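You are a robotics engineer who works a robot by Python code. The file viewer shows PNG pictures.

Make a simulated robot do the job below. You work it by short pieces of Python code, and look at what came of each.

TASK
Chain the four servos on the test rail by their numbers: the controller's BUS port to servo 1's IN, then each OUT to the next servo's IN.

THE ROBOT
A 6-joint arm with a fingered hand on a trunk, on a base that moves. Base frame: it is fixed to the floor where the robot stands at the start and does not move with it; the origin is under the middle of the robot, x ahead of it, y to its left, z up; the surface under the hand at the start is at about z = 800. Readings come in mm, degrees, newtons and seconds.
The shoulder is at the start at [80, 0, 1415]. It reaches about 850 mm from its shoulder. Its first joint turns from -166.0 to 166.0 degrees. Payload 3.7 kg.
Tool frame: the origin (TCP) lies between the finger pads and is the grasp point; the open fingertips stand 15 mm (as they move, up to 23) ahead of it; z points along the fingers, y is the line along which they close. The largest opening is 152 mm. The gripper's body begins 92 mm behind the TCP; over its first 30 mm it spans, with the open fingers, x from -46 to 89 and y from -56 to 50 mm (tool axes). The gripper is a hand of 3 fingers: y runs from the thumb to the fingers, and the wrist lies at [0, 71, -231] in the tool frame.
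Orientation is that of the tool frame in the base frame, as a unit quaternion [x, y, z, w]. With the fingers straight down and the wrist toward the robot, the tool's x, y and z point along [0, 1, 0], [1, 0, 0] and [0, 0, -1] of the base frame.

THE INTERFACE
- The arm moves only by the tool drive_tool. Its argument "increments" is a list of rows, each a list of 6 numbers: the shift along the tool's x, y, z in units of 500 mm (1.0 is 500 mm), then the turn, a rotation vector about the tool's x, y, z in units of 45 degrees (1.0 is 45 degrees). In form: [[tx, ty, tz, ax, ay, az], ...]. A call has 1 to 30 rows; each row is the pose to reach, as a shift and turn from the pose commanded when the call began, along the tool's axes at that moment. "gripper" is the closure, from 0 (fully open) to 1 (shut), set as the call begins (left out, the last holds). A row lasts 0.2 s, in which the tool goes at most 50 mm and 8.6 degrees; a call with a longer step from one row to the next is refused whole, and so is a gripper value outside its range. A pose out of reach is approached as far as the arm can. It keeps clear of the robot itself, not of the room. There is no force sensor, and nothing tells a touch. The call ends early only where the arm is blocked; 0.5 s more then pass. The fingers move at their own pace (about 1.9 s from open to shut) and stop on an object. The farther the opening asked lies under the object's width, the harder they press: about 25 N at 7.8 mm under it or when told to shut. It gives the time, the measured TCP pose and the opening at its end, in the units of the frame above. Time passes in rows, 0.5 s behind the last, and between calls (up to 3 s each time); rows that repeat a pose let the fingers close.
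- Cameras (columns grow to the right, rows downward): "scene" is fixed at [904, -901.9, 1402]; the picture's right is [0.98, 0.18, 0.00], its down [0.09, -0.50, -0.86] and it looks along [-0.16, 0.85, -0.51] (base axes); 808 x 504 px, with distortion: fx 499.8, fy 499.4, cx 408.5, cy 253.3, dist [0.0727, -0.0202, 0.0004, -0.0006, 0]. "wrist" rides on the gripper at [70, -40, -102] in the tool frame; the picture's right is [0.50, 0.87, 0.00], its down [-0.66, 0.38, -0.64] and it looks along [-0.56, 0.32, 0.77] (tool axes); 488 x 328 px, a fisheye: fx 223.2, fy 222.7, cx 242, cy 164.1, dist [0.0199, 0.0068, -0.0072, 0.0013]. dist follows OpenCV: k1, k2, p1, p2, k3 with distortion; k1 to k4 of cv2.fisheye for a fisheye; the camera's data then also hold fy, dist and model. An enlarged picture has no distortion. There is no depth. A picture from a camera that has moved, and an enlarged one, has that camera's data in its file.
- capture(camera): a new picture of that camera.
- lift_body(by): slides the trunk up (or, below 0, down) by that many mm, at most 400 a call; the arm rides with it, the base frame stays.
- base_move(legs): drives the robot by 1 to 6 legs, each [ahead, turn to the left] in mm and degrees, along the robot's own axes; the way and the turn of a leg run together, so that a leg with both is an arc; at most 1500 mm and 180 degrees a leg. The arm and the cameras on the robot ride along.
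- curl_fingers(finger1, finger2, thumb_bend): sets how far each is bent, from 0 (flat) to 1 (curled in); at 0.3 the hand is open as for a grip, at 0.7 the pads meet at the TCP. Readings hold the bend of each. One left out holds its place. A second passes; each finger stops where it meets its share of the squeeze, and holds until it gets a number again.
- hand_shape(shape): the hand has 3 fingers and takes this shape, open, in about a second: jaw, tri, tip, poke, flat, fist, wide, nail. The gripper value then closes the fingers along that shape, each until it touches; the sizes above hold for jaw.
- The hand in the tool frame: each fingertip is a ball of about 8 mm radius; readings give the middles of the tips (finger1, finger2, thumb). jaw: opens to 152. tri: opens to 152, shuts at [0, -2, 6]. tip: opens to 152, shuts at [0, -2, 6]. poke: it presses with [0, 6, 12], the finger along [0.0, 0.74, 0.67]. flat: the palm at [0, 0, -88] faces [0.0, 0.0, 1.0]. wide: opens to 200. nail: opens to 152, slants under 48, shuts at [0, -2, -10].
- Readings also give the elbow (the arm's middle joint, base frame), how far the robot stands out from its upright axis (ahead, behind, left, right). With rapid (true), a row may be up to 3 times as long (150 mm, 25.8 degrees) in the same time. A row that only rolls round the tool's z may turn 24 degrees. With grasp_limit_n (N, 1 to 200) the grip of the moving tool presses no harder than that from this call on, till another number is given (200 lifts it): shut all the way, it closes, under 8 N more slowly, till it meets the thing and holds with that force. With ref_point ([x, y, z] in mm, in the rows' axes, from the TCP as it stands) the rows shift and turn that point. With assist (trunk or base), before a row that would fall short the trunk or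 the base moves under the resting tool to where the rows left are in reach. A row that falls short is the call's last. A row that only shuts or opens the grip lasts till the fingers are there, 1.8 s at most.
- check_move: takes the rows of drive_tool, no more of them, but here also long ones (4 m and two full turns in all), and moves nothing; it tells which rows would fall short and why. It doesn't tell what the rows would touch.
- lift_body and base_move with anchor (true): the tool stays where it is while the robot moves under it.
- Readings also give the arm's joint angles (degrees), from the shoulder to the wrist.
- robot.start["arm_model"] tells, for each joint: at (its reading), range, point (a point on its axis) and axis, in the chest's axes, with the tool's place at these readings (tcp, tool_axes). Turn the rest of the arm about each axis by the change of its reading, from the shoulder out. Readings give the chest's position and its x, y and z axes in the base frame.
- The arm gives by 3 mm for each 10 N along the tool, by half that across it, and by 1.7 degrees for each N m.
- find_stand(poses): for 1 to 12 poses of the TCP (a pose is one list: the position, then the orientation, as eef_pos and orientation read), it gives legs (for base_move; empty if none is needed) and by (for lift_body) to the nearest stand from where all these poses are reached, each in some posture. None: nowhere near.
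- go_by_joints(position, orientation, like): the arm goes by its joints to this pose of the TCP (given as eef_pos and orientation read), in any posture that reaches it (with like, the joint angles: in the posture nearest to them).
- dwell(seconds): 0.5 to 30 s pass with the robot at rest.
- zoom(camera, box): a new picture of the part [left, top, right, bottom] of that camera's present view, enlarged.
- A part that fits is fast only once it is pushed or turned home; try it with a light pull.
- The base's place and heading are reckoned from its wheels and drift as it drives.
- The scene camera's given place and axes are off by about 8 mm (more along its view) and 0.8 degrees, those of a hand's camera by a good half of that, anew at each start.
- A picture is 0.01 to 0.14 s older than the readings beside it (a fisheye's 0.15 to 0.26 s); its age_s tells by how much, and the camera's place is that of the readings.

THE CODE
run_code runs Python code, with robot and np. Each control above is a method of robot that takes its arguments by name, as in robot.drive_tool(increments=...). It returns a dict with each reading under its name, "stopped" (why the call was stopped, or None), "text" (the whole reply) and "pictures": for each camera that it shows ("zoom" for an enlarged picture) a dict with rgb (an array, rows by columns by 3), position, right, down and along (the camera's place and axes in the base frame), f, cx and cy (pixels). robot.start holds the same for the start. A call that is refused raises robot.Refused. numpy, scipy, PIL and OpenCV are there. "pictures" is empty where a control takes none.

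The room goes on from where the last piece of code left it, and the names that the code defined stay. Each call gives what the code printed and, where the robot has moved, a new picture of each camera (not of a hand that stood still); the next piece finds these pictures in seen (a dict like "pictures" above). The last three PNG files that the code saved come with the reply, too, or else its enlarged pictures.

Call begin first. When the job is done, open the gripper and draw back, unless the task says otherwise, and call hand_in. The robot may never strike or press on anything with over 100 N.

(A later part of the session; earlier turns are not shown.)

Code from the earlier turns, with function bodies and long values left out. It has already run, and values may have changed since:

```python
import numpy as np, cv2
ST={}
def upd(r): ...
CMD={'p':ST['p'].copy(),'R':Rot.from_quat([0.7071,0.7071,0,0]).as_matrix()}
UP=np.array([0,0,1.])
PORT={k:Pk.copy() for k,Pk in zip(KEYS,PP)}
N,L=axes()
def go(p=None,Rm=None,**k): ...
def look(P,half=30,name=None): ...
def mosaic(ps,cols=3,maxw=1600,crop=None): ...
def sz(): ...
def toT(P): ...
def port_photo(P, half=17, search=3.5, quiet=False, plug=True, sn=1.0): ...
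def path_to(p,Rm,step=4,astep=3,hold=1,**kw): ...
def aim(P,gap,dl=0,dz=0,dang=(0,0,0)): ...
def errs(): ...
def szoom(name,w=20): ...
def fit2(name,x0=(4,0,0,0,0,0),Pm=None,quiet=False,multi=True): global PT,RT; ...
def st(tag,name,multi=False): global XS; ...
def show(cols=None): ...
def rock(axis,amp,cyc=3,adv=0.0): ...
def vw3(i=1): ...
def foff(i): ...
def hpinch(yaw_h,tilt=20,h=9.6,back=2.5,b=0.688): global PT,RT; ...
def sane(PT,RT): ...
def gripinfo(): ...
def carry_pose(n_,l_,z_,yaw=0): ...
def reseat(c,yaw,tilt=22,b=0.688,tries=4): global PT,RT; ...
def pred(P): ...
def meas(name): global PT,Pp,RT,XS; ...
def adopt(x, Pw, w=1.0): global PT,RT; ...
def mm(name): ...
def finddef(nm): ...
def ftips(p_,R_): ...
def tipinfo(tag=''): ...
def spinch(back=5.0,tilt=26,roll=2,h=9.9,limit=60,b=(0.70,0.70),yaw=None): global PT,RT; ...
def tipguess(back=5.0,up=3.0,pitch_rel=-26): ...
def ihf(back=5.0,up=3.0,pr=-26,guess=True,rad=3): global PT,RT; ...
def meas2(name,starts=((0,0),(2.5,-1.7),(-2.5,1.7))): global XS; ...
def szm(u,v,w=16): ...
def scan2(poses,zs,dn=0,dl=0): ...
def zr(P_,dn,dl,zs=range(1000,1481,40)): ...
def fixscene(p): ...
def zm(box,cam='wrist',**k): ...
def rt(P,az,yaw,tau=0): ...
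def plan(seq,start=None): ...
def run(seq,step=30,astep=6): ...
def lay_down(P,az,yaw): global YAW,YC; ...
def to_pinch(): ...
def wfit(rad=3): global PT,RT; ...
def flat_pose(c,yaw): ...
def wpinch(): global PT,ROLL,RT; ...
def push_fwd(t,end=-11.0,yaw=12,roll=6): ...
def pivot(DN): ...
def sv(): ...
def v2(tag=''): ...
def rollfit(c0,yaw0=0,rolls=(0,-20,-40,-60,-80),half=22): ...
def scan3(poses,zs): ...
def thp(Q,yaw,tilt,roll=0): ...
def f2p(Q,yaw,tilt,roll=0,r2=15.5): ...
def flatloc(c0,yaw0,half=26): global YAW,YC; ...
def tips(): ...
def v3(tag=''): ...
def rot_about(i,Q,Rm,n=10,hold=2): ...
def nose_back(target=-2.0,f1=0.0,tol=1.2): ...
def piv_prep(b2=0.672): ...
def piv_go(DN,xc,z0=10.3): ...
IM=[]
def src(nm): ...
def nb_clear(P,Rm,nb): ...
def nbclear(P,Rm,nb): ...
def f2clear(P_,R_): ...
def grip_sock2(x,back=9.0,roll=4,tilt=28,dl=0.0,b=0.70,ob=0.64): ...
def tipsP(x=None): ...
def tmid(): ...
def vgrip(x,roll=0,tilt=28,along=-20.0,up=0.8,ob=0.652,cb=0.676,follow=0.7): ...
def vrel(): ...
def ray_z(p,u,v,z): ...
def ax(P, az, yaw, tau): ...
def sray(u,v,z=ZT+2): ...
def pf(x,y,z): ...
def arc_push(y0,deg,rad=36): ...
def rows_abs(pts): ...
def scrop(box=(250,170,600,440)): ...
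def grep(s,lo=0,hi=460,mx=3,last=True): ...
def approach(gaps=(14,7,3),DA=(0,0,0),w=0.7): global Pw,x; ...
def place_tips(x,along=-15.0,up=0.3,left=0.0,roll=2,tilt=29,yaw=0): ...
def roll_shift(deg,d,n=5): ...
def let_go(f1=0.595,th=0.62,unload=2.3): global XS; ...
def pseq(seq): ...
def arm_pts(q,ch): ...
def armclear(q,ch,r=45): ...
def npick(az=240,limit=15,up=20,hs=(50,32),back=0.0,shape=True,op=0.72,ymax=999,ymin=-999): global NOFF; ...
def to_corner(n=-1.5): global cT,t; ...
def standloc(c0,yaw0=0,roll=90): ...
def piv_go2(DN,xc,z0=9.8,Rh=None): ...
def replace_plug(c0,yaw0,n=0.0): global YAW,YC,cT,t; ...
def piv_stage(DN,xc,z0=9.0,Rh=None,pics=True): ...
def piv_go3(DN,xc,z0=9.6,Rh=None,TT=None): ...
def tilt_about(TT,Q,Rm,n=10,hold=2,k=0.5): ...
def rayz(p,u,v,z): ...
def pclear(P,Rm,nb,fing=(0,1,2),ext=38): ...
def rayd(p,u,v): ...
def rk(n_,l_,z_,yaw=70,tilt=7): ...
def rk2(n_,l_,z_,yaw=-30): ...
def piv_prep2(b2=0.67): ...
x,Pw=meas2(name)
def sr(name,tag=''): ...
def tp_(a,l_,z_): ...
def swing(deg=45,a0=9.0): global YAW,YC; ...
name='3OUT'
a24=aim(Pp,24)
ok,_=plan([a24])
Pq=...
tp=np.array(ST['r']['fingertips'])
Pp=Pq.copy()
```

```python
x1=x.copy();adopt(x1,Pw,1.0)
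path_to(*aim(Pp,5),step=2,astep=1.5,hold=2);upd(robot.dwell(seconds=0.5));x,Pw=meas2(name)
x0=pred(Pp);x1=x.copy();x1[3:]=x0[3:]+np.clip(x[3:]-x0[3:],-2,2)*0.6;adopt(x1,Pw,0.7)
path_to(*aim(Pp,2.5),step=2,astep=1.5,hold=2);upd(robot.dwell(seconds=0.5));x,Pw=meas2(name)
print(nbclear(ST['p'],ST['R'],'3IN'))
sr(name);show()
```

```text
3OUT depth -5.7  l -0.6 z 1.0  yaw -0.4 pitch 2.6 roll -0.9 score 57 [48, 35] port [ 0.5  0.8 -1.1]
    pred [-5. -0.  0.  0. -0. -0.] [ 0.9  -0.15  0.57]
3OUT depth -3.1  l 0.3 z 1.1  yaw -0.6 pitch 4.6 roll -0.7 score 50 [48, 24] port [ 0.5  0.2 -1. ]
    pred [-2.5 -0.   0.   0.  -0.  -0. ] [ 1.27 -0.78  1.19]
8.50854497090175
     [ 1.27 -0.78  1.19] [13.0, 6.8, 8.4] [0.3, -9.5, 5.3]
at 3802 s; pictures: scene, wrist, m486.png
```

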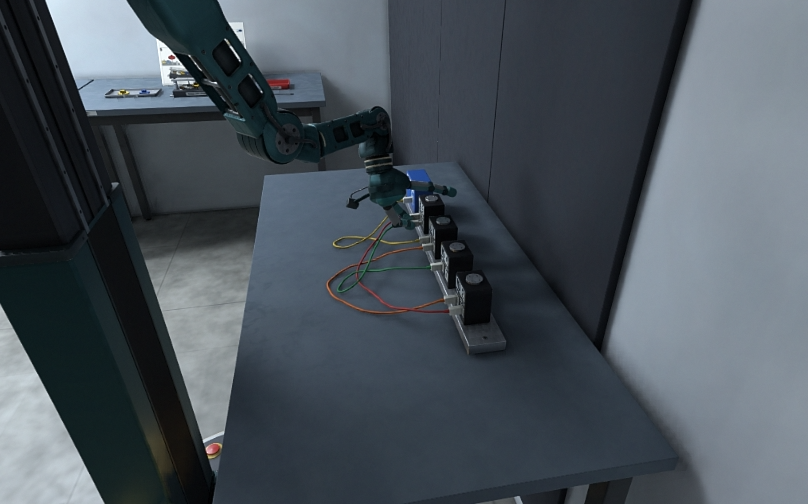

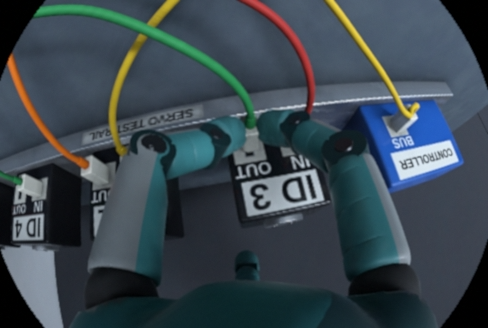

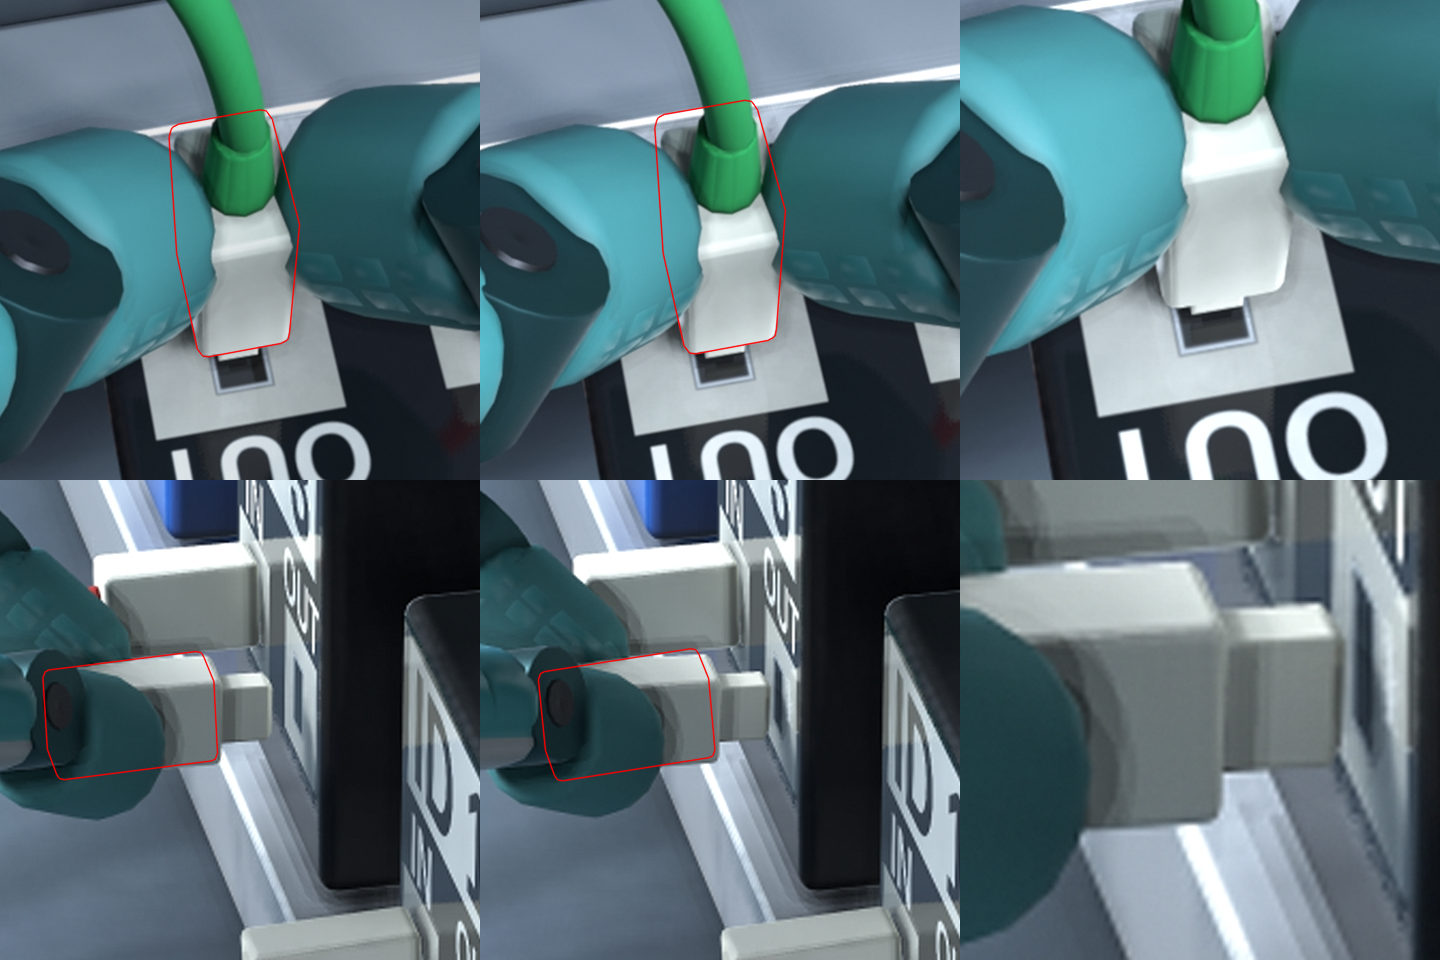

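```python
for x0 in ([-2.5,0,-0.8,0,-1,0],[-2.5,0.4,-0.8,0,-2.5,0],[-2.0,0.2,-0.5,0.5,0,0]):
    XS,Pw,ims=fit2(name,np.array(x0,float),Pm=Pp,multi=False);IM.append(ims)
show()
print(src('fit2'))
```

```text
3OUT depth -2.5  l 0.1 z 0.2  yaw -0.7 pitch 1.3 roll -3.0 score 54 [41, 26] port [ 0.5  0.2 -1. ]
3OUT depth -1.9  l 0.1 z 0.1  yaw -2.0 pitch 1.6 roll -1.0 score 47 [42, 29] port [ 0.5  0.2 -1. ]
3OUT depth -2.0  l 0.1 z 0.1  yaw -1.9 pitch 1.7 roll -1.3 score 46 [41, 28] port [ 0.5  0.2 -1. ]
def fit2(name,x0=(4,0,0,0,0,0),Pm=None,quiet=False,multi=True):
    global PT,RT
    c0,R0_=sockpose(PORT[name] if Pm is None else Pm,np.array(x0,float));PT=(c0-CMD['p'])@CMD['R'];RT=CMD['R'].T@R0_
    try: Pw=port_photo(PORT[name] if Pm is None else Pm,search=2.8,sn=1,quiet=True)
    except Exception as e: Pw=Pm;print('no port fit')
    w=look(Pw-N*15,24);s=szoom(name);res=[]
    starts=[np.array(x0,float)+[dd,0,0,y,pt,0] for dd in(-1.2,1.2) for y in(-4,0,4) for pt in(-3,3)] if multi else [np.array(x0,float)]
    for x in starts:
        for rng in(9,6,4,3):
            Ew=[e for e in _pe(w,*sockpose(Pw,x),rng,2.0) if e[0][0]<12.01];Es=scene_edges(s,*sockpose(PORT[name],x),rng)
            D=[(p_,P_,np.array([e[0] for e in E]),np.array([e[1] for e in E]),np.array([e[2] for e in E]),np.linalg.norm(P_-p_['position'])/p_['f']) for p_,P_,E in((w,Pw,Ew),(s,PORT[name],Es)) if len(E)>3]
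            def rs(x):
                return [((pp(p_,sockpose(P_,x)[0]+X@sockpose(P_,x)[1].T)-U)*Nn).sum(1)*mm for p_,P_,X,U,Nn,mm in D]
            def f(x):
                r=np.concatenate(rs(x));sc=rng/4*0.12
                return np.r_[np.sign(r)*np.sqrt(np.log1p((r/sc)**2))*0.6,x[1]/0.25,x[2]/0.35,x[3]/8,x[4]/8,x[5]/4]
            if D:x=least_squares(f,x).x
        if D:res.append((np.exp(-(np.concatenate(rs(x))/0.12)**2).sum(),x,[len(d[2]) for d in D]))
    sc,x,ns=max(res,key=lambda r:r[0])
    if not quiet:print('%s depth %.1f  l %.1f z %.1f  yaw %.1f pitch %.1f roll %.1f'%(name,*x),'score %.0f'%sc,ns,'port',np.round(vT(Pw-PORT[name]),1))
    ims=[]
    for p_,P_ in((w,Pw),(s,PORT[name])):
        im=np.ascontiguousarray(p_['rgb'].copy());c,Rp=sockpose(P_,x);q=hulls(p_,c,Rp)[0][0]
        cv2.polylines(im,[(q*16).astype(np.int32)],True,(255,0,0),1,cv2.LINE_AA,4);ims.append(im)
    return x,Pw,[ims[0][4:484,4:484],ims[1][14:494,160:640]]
at 3802 s; pictures: m487.png
```

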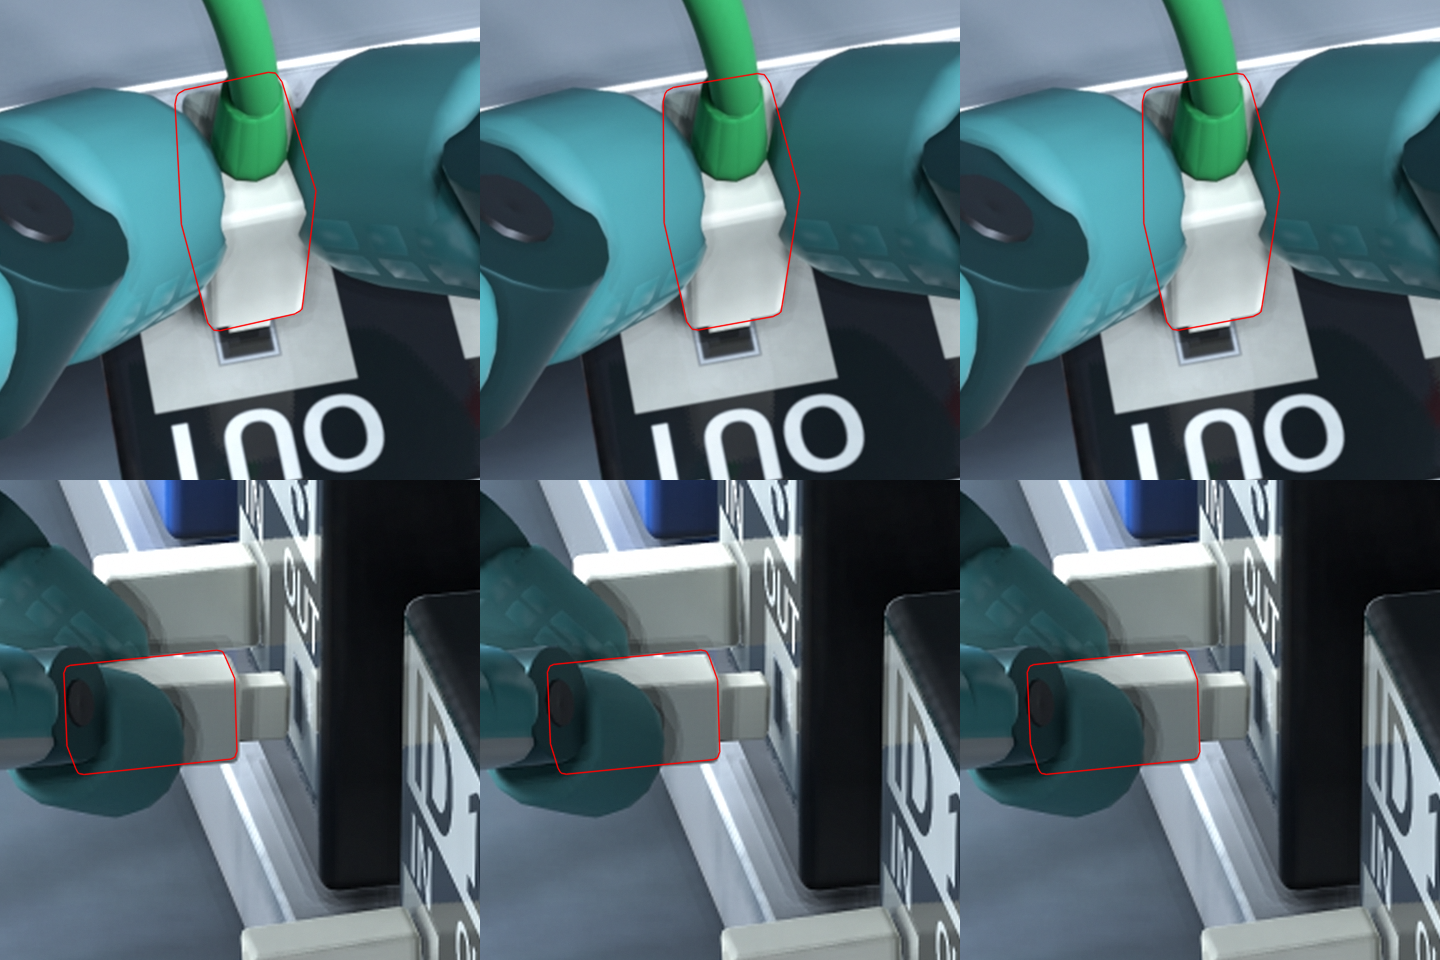

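```python
adopt(np.array([-2.8,0.1,-0.8,0.3,-0.7,0.5]),Pw,1.0)
path_to(CMD['p']+UP*0.8+N*1.8,CMD['R'],step=1,hold=2);upd(robot.dwell(seconds=0.5))
x,Pw=meas2(name);sr(name);show()
```

```text
3OUT depth -1.3  l -0.4 z 0.7  yaw -1.9 pitch 2.3 roll -2.3 score 52 [45, 26] port [ 0.6  0.6 -1. ]
    pred [-1.   0.1  0.   0.3 -0.7  0.5] [-0.25 -1.43 -0.61]
     [-0.25 -1.43 -0.61] [13.0, 6.8, 8.4] [0.3, -9.5, 5.3]
at 3803 s; pictures: scene, wrist, m488.png
```

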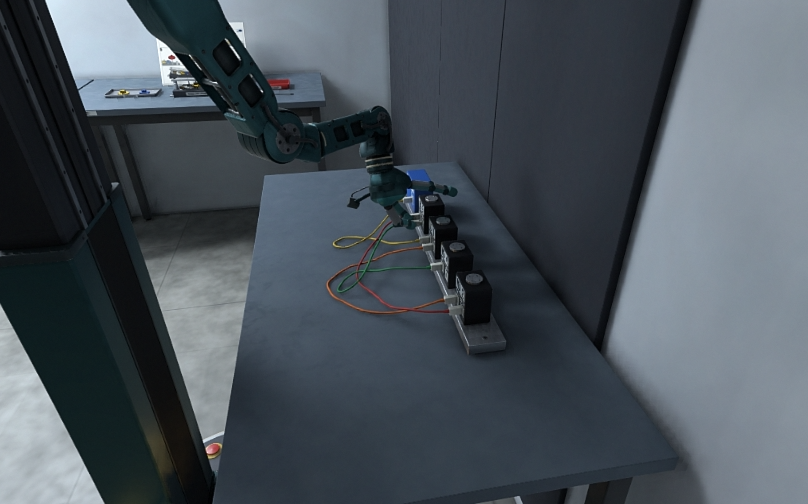

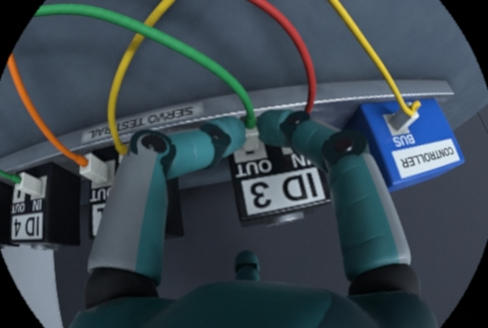

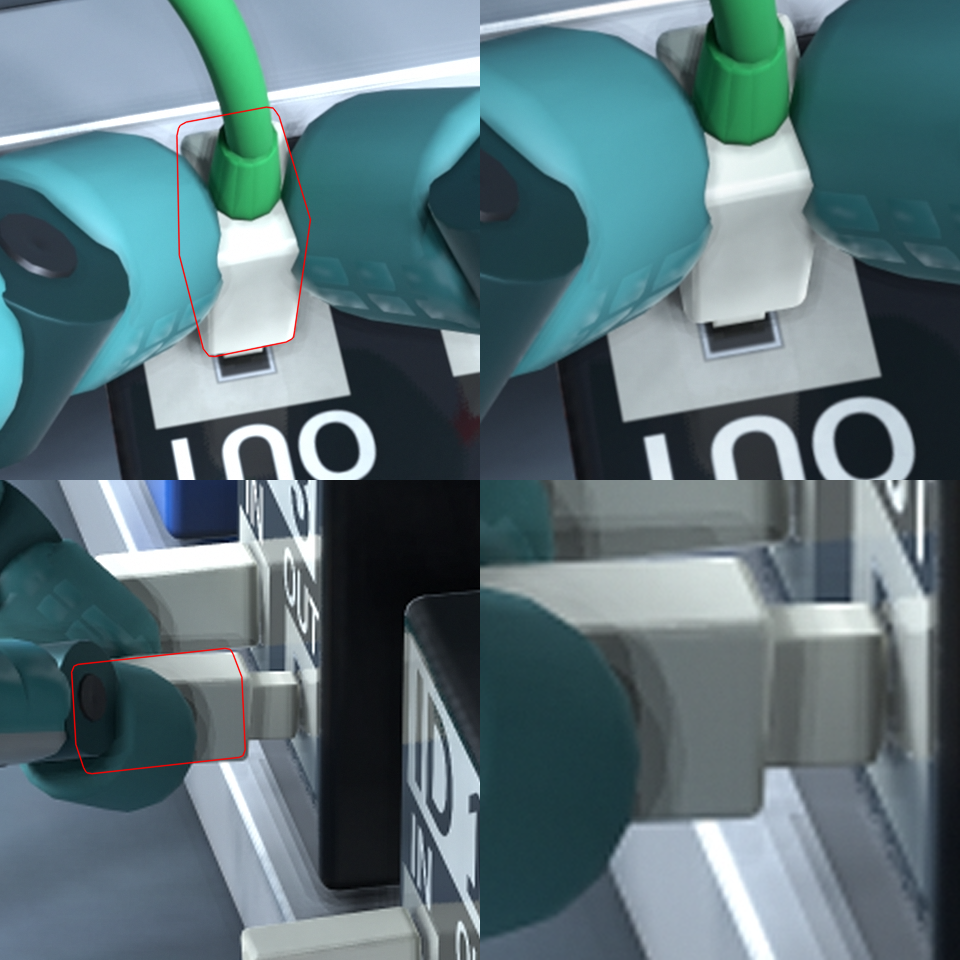

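```python
path_to(CMD['p']+UP*1.1+L*0.1,CMD['R'],step=1,hold=2);upd(robot.dwell(seconds=0.6))
sr(name)
s=szoom(name,w=8);a=look(Pp-N*2,8)
IM.clear();mosaic([a['rgb'],cv2.resize(s['rgb'],(782,488))],cols=2)
```

```text
[0.47 0.02 0.09] [13.0, 6.8, 8.4] [0.3, -9.5, 5.3]
at 3805 s; pictures: scene, wrist, m489.png
```

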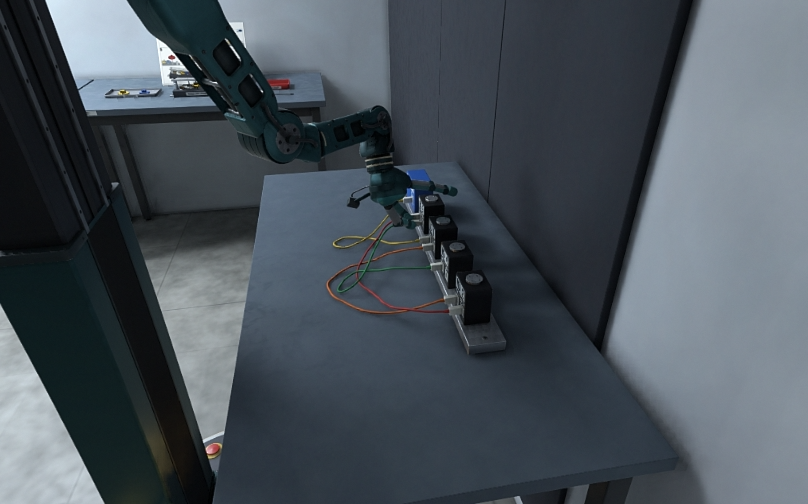

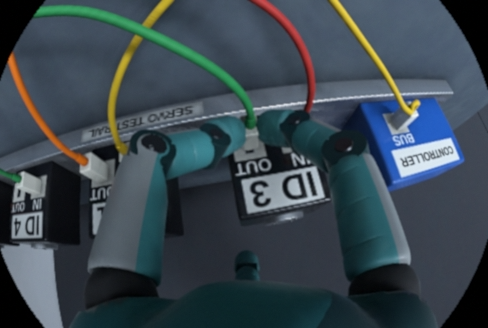

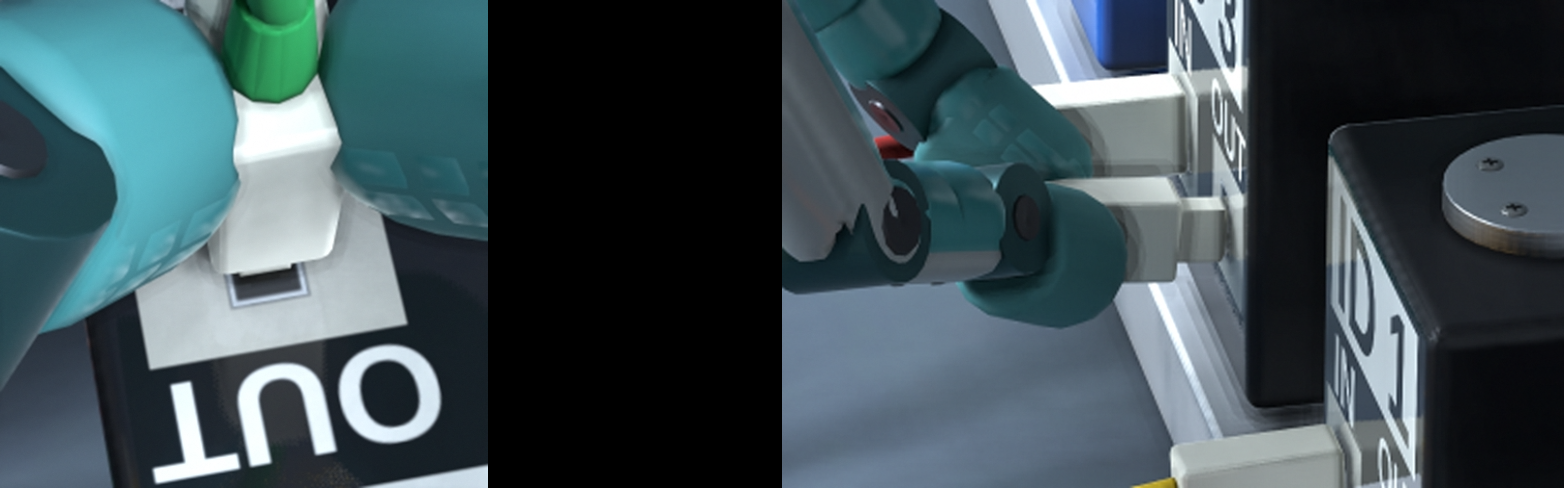

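```python
for k in range(3):
    upd(robot.dwell(seconds=0.5));print(errs(),toT(ST['p']))
sr(name);x,Pw=meas2(name);show()
print(src('path'));print(src('upd'))
```

```text
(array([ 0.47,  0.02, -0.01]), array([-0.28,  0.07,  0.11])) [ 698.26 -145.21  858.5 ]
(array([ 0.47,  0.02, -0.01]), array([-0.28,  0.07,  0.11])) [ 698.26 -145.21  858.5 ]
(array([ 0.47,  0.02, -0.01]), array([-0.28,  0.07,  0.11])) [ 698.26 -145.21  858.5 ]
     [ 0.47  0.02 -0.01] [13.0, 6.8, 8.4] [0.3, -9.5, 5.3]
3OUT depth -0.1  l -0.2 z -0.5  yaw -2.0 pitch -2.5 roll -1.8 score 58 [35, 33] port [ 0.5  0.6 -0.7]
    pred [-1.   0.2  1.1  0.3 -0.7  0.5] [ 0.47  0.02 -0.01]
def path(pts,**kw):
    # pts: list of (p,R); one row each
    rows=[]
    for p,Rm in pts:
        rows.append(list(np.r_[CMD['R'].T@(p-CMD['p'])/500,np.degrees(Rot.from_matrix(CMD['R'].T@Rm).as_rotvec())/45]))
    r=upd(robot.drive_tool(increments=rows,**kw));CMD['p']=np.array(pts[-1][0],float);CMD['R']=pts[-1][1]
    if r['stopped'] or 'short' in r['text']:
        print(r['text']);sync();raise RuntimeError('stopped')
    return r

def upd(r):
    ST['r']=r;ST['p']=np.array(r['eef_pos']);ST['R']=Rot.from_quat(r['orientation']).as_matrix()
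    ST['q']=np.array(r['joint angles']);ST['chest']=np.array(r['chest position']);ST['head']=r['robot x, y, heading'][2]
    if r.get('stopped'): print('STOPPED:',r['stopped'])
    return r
at 3806 s; pictures: scene, wrist, m490.png
```

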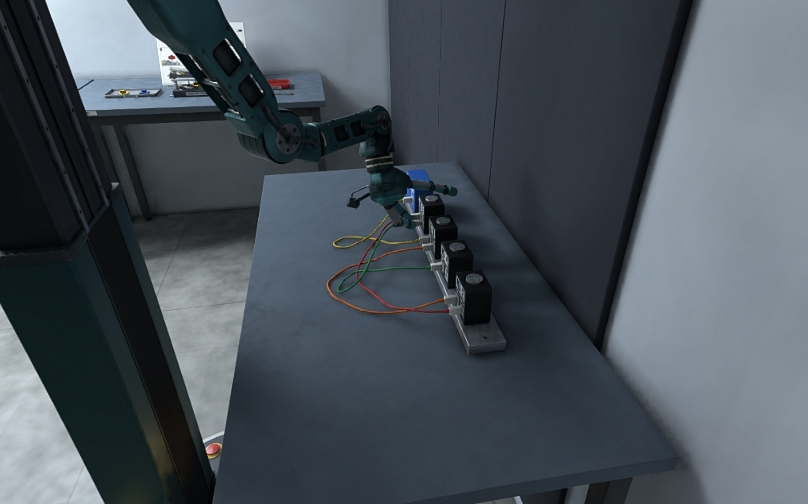

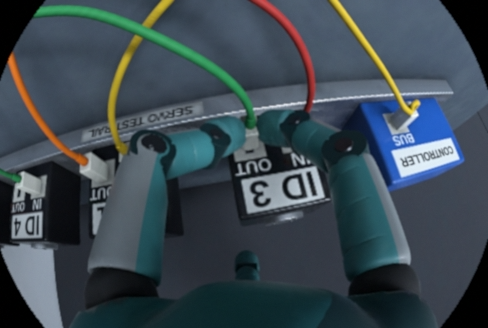

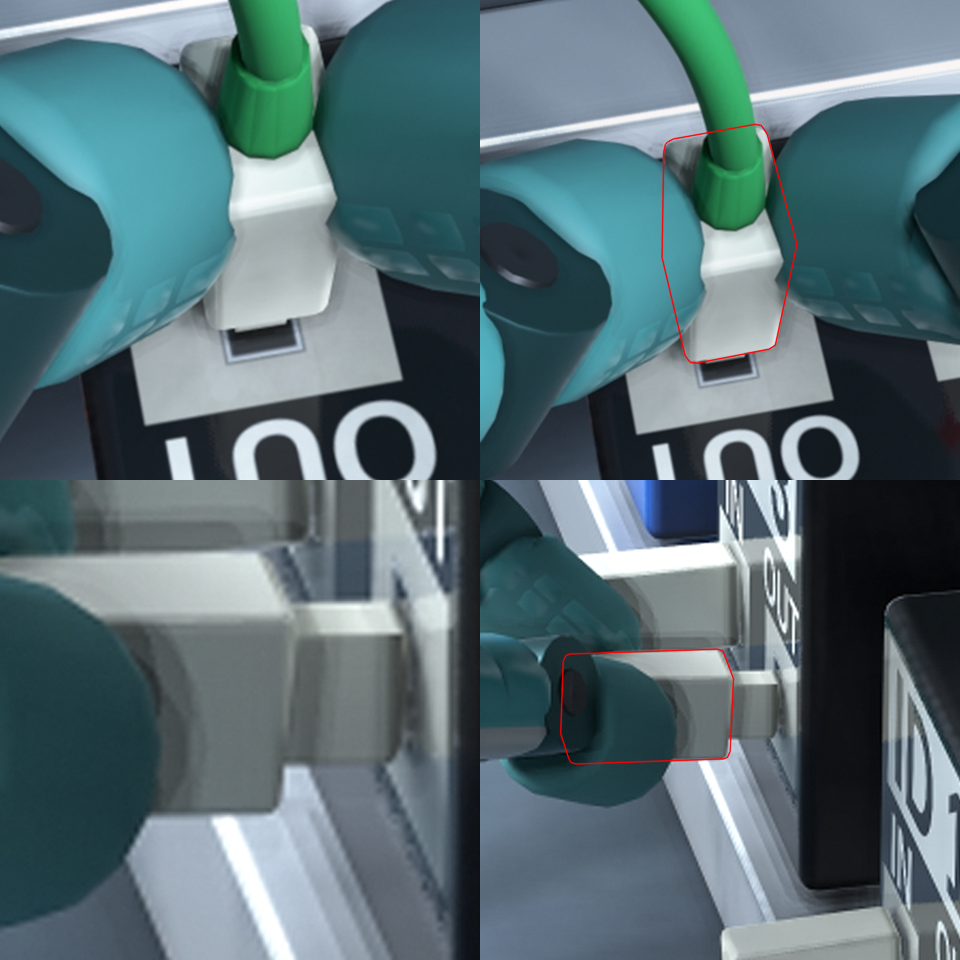

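```python
path_to(CMD['p']-N*3,CMD['R'],step=1.5,hold=2);upd(robot.dwell(seconds=0.6))
print(src('_pe'));
adopt(np.array([-3,0.1,-0.9,0.3,-3.8,0.5]),Pw,1.0)
x,Pw=meas2(name);sr(name);show()
```

```text
None
3OUT depth -2.2  l -0.4 z 0.3  yaw -2.4 pitch 0.2 roll 2.3 score 49 [35, 33] port [-0.1  1.  -0.6]
    pred [-3.   0.1 -0.7  0.3 -3.8  0.5] [ 1.35 -1.83  0.09]
     [ 1.35 -1.83  0.09] [13.0, 6.8, 8.4] [0.3, -9.5, 5.3]
at 3808 s; pictures: scene, wrist, m491.png
```

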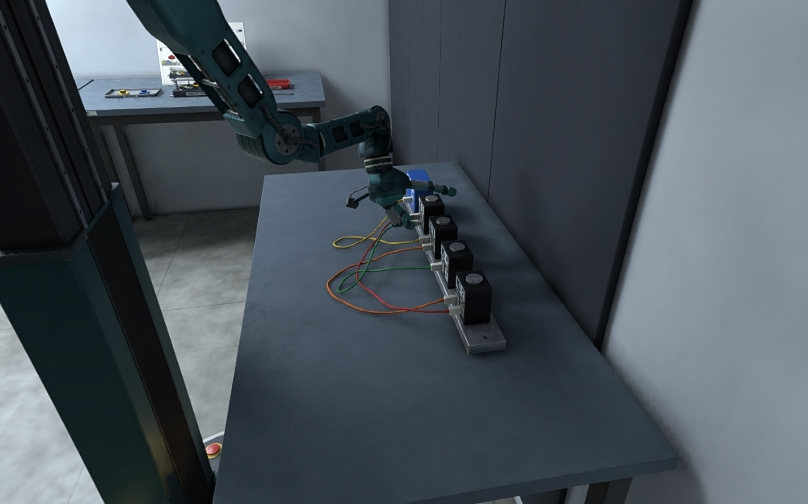

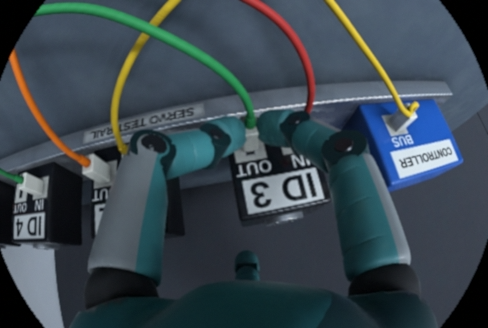

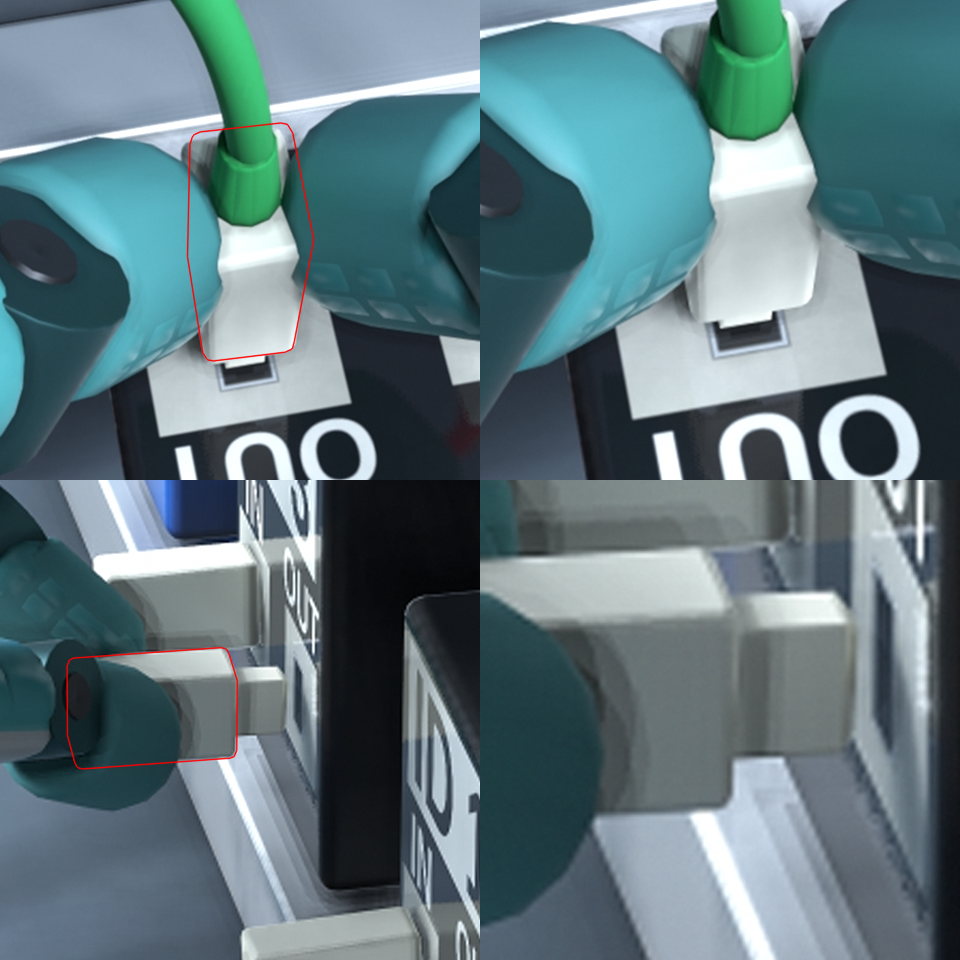

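```python
adopt(np.array([-2.4,-0.3,-0.3,-0.5,-0.7,1.0]),Pw,1.0)
path_to(CMD['p']+UP*0.3+L*0.3,CMD['R'],step=1,hold=2)
path_to(CMD['p']+N*4.5,CMD['R'],step=0.8,hold=2);upd(robot.dwell(seconds=0.5))
sr(name);XS=np.array([1.5,0,0,0,0,0.]);st('in',name);show()
```

```text
[ 0.31 -0.7  -0.11] [13.0, 6.8, 8.4] [0.3, -9.5, 5.3]
3OUT depth 1.1  l 0.0 z 0.7  yaw -1.8 pitch -2.5 roll -0.7 score 54 [39, 32] port [ 1.5  0.9 -1.3]
    in [ 0.31 -0.7  -0.11] [13.0, 6.8, 8.4] [0.3, -9.5, 5.3]
at 3811 s; pictures: scene, wrist, m492.png
```

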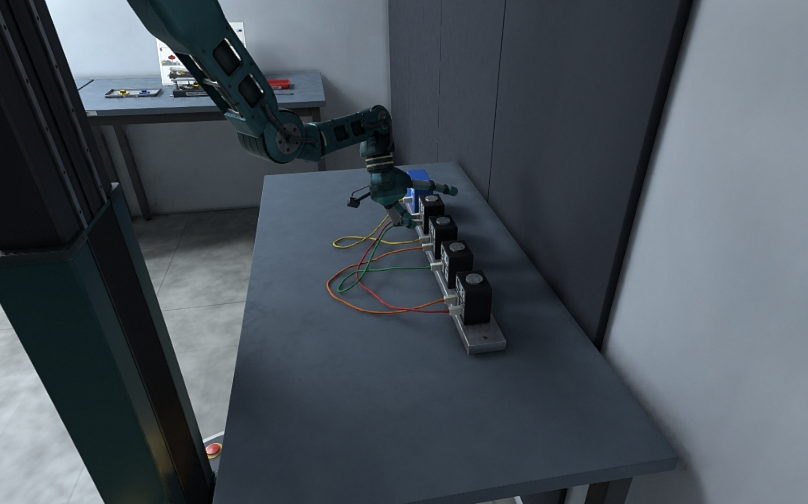

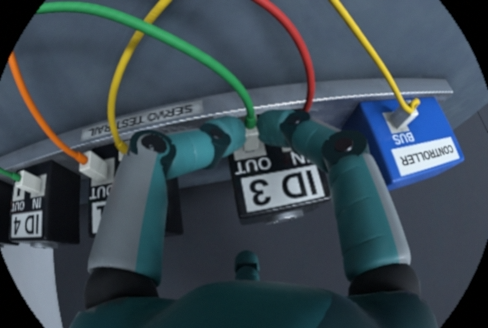

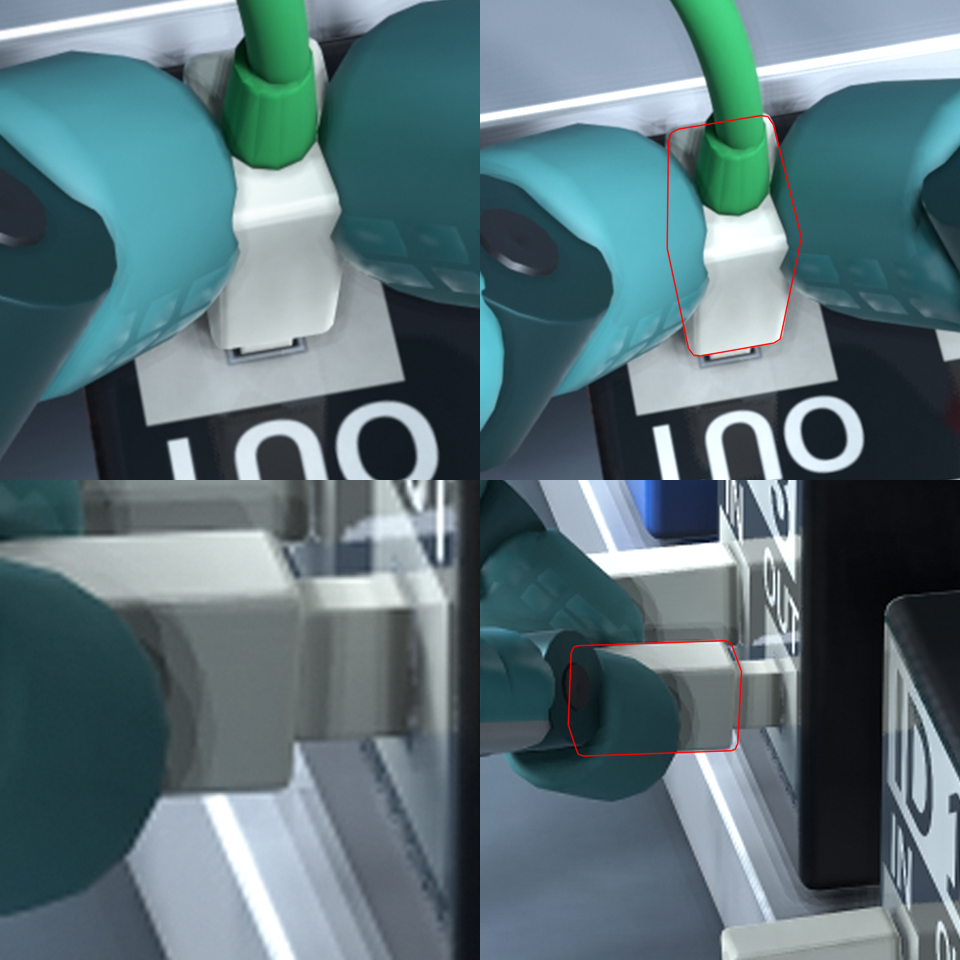

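```python
path_to(CMD['p']-UP*0.7,CMD['R'],step=0.7,hold=2)
rock(L,1.0,2,0.5);upd(robot.dwell(seconds=0.5))
sr(name)
rock(L,1.6,3,1.2);upd(robot.dwell(seconds=0.5))
sr(name);XS=np.array([2,0,0,0,0,0.]);st('in',name);show()
```

```text
[ 0.27 -0.35  0.79] [13.0, 6.8, 8.4] [0.3, -9.5, 5.3]
     [ 0.97 -1.52  0.19] [13.0, 6.8, 8.4] [0.3, -9.5, 5.3]
3OUT depth 1.8  l -0.1 z 0.6  yaw -1.4 pitch -1.0 roll -1.1 score 47 [37, 27] port [ 1.7  1.1 -1.2]
    in [ 0.97 -1.52  0.19] [13.0, 6.8, 8.4] [0.3, -9.5, 5.3]
at 3820 s; pictures: scene, wrist, m493.png
```

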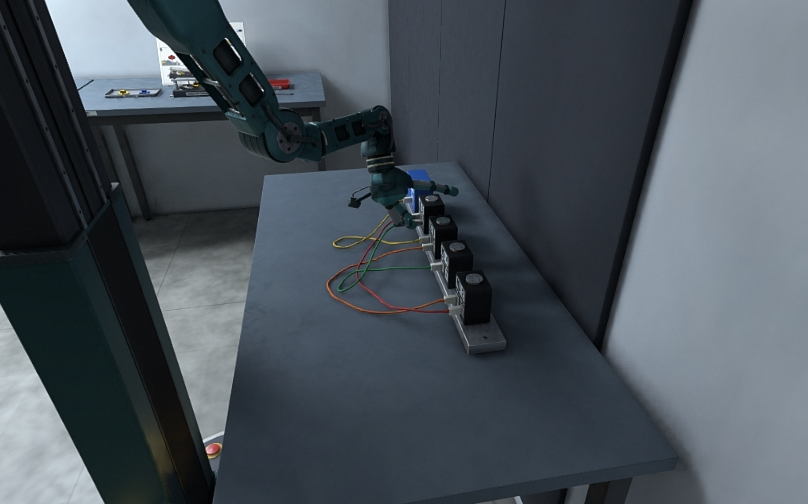

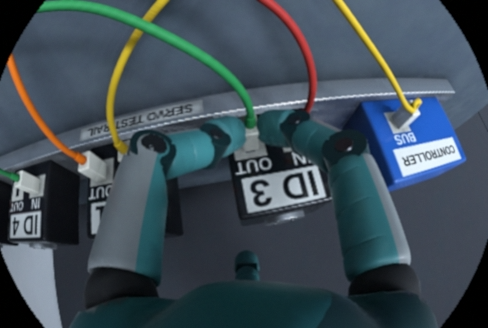

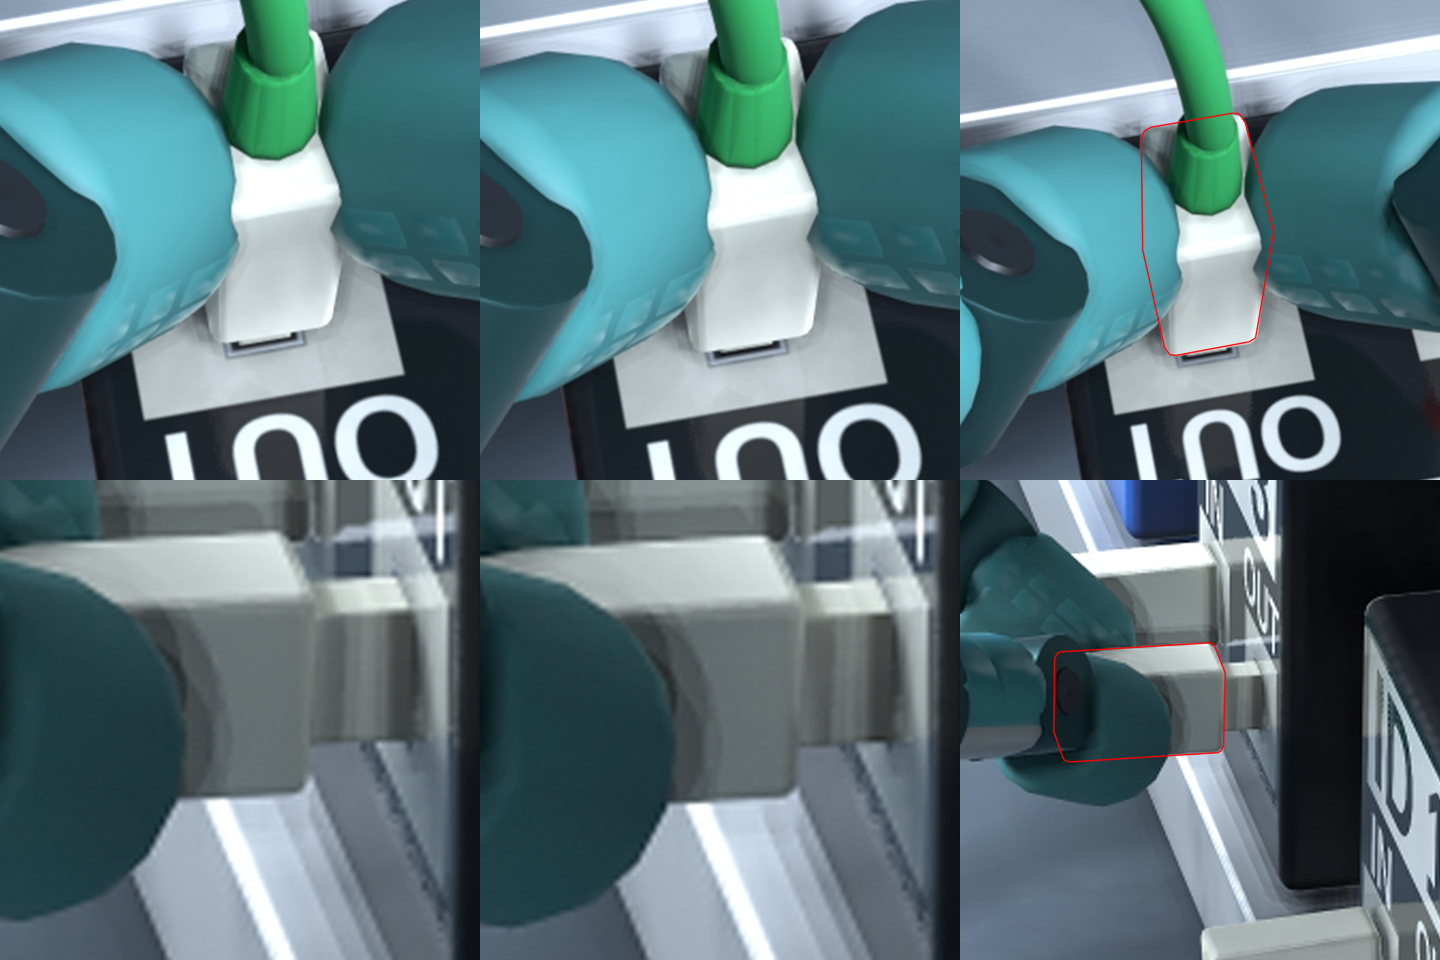

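```python
for adv in (1.6,1.4):
    rock(L,1.8,3,adv);upd(robot.dwell(seconds=0.5))
    XS=np.array([XS[0]+1,0,0,0,0,0.]);st('in',name);print('nb',nbclear(ST['p']-(Pw-PORT[name]),ST['R'],'3IN'),tipsP(XS))
sr(name);show()
```

```text
3OUT depth 2.3  l -0.1 z 0.5  yaw -1.8 pitch -0.6 roll -1.2 score 49 [37, 27] port [ 2.4  0.9 -0.8]
    in [-1.28 -1.81 -0.01] [13.0, 6.8, 8.4] [0.3, -9.5, 5.3]
nb 7.251912365573695 [[-11.1, 3.1, 10.0], [-9.8, 3.1, -10.9]]
3OUT depth 3.3  l -0.0 z 0.4  yaw -0.7 pitch -0.9 roll -0.4 score 57 [38, 26] port [ 2.4  1.2 -0.6]
    in [-0.92 -2.82 -0.41] [13.0, 6.8, 8.4] [0.3, -9.5, 5.3]
nb 7.058107877903197 [[-10.1, 2.6, 9.5], [-9.2, 3.0, -11.3]]
     [-0.92 -2.82 -0.41] [13.0, 6.8, 8.4] [0.3, -9.5, 5.3]
at 3830 s; pictures: scene, wrist, m494.png
```

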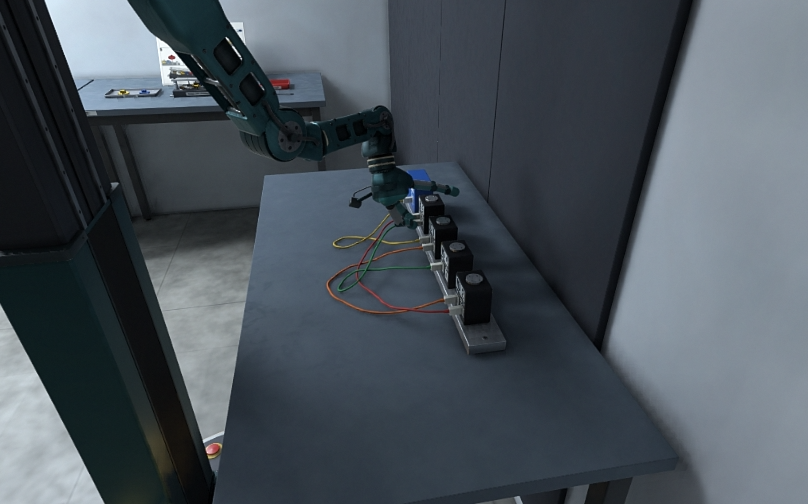

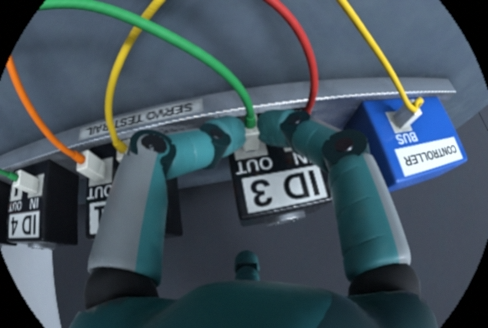

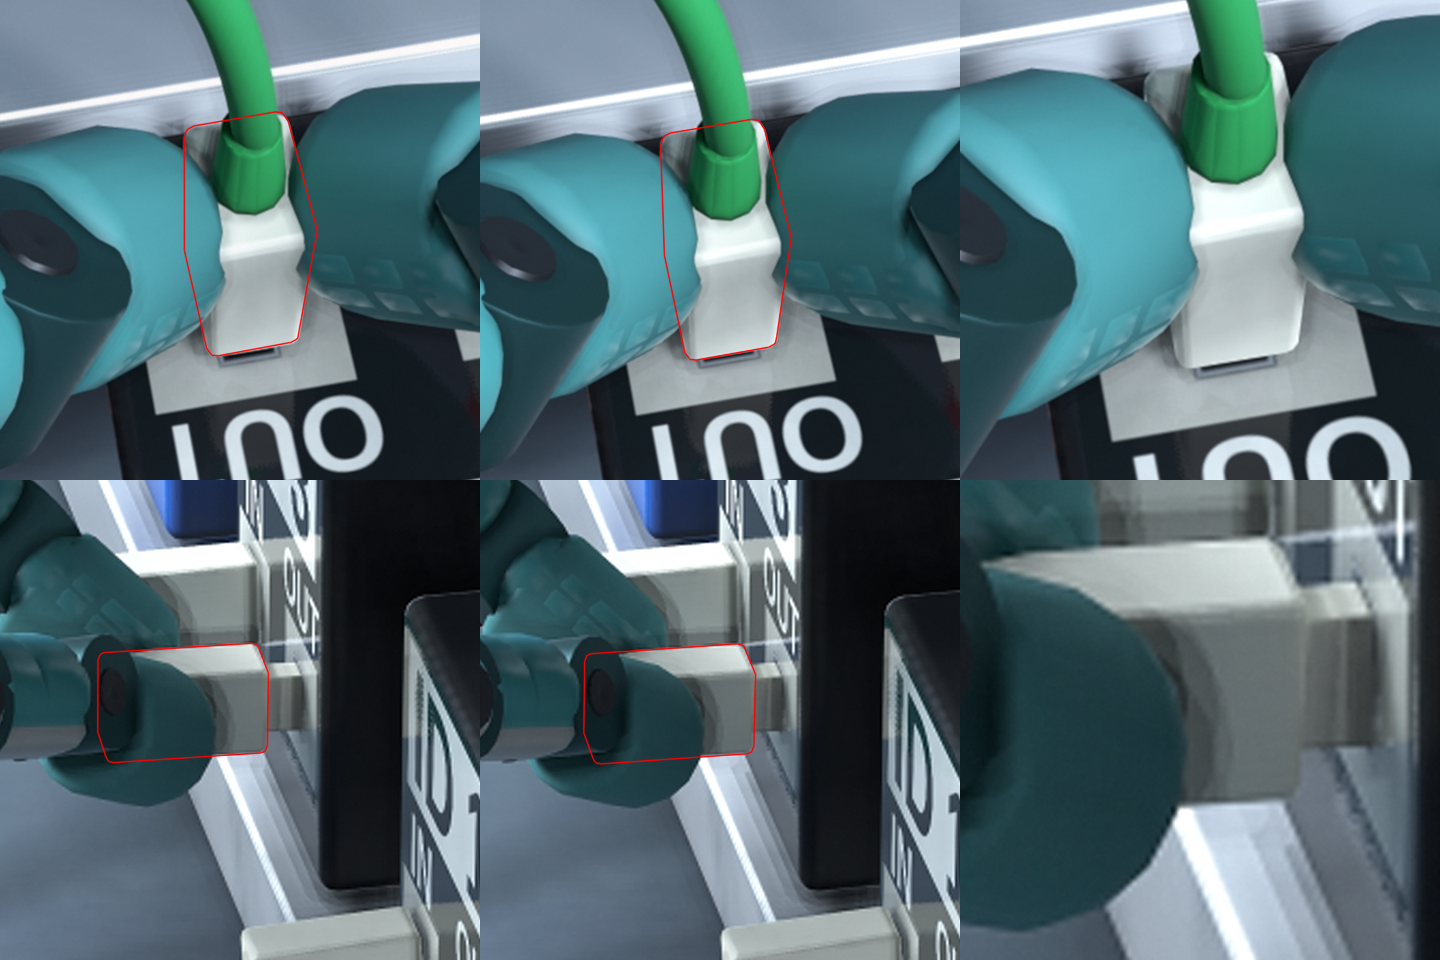

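```python
for adv in (1.2,1.2):
    rock(L,1.8,4,adv);upd(robot.dwell(seconds=0.5))
    XS=np.array([XS[0]+1,0,0,0,0,0.]);st('in',name);print('nb',nbclear(ST['p']-(Pw-PORT[name]),ST['R'],'3IN'),tipsP(XS))
sr(name);show()
```

```text
3OUT depth 3.9  l -0.0 z 0.3  yaw 0.4 pitch -2.2 roll 2.1 score 39 [17, 32] port [ 2.4 -1.7 -0.7]
    in [-2.2  -1.93  0.79] [13.3, 7.2, 6.8] [0.3, -9.5, 5.3]
nb 7.003837170918938 [[-11.6, 4.1, 11.4], [-10.2, 4.1, -9.8]]
3OUT depth 5.3  l -0.1 z 0.2  yaw -3.0 pitch -1.4 roll -0.1 score 42 [27, 30] port [ 2.4 -0.  -0.3]
    in [-1.88 -1.88  0.59] [13.3, 7.2, 6.8] [0.3, -9.5, 5.3]
nb 6.164396165872679 [[-12.0, 5.0, 9.8], [-9.4, 4.0, -11.2]]
     [-1.88 -1.88  0.59] [13.3, 7.2, 6.8] [0.3, -9.5, 5.3]
at 3842 s; pictures: scene, wrist, m495.png
```

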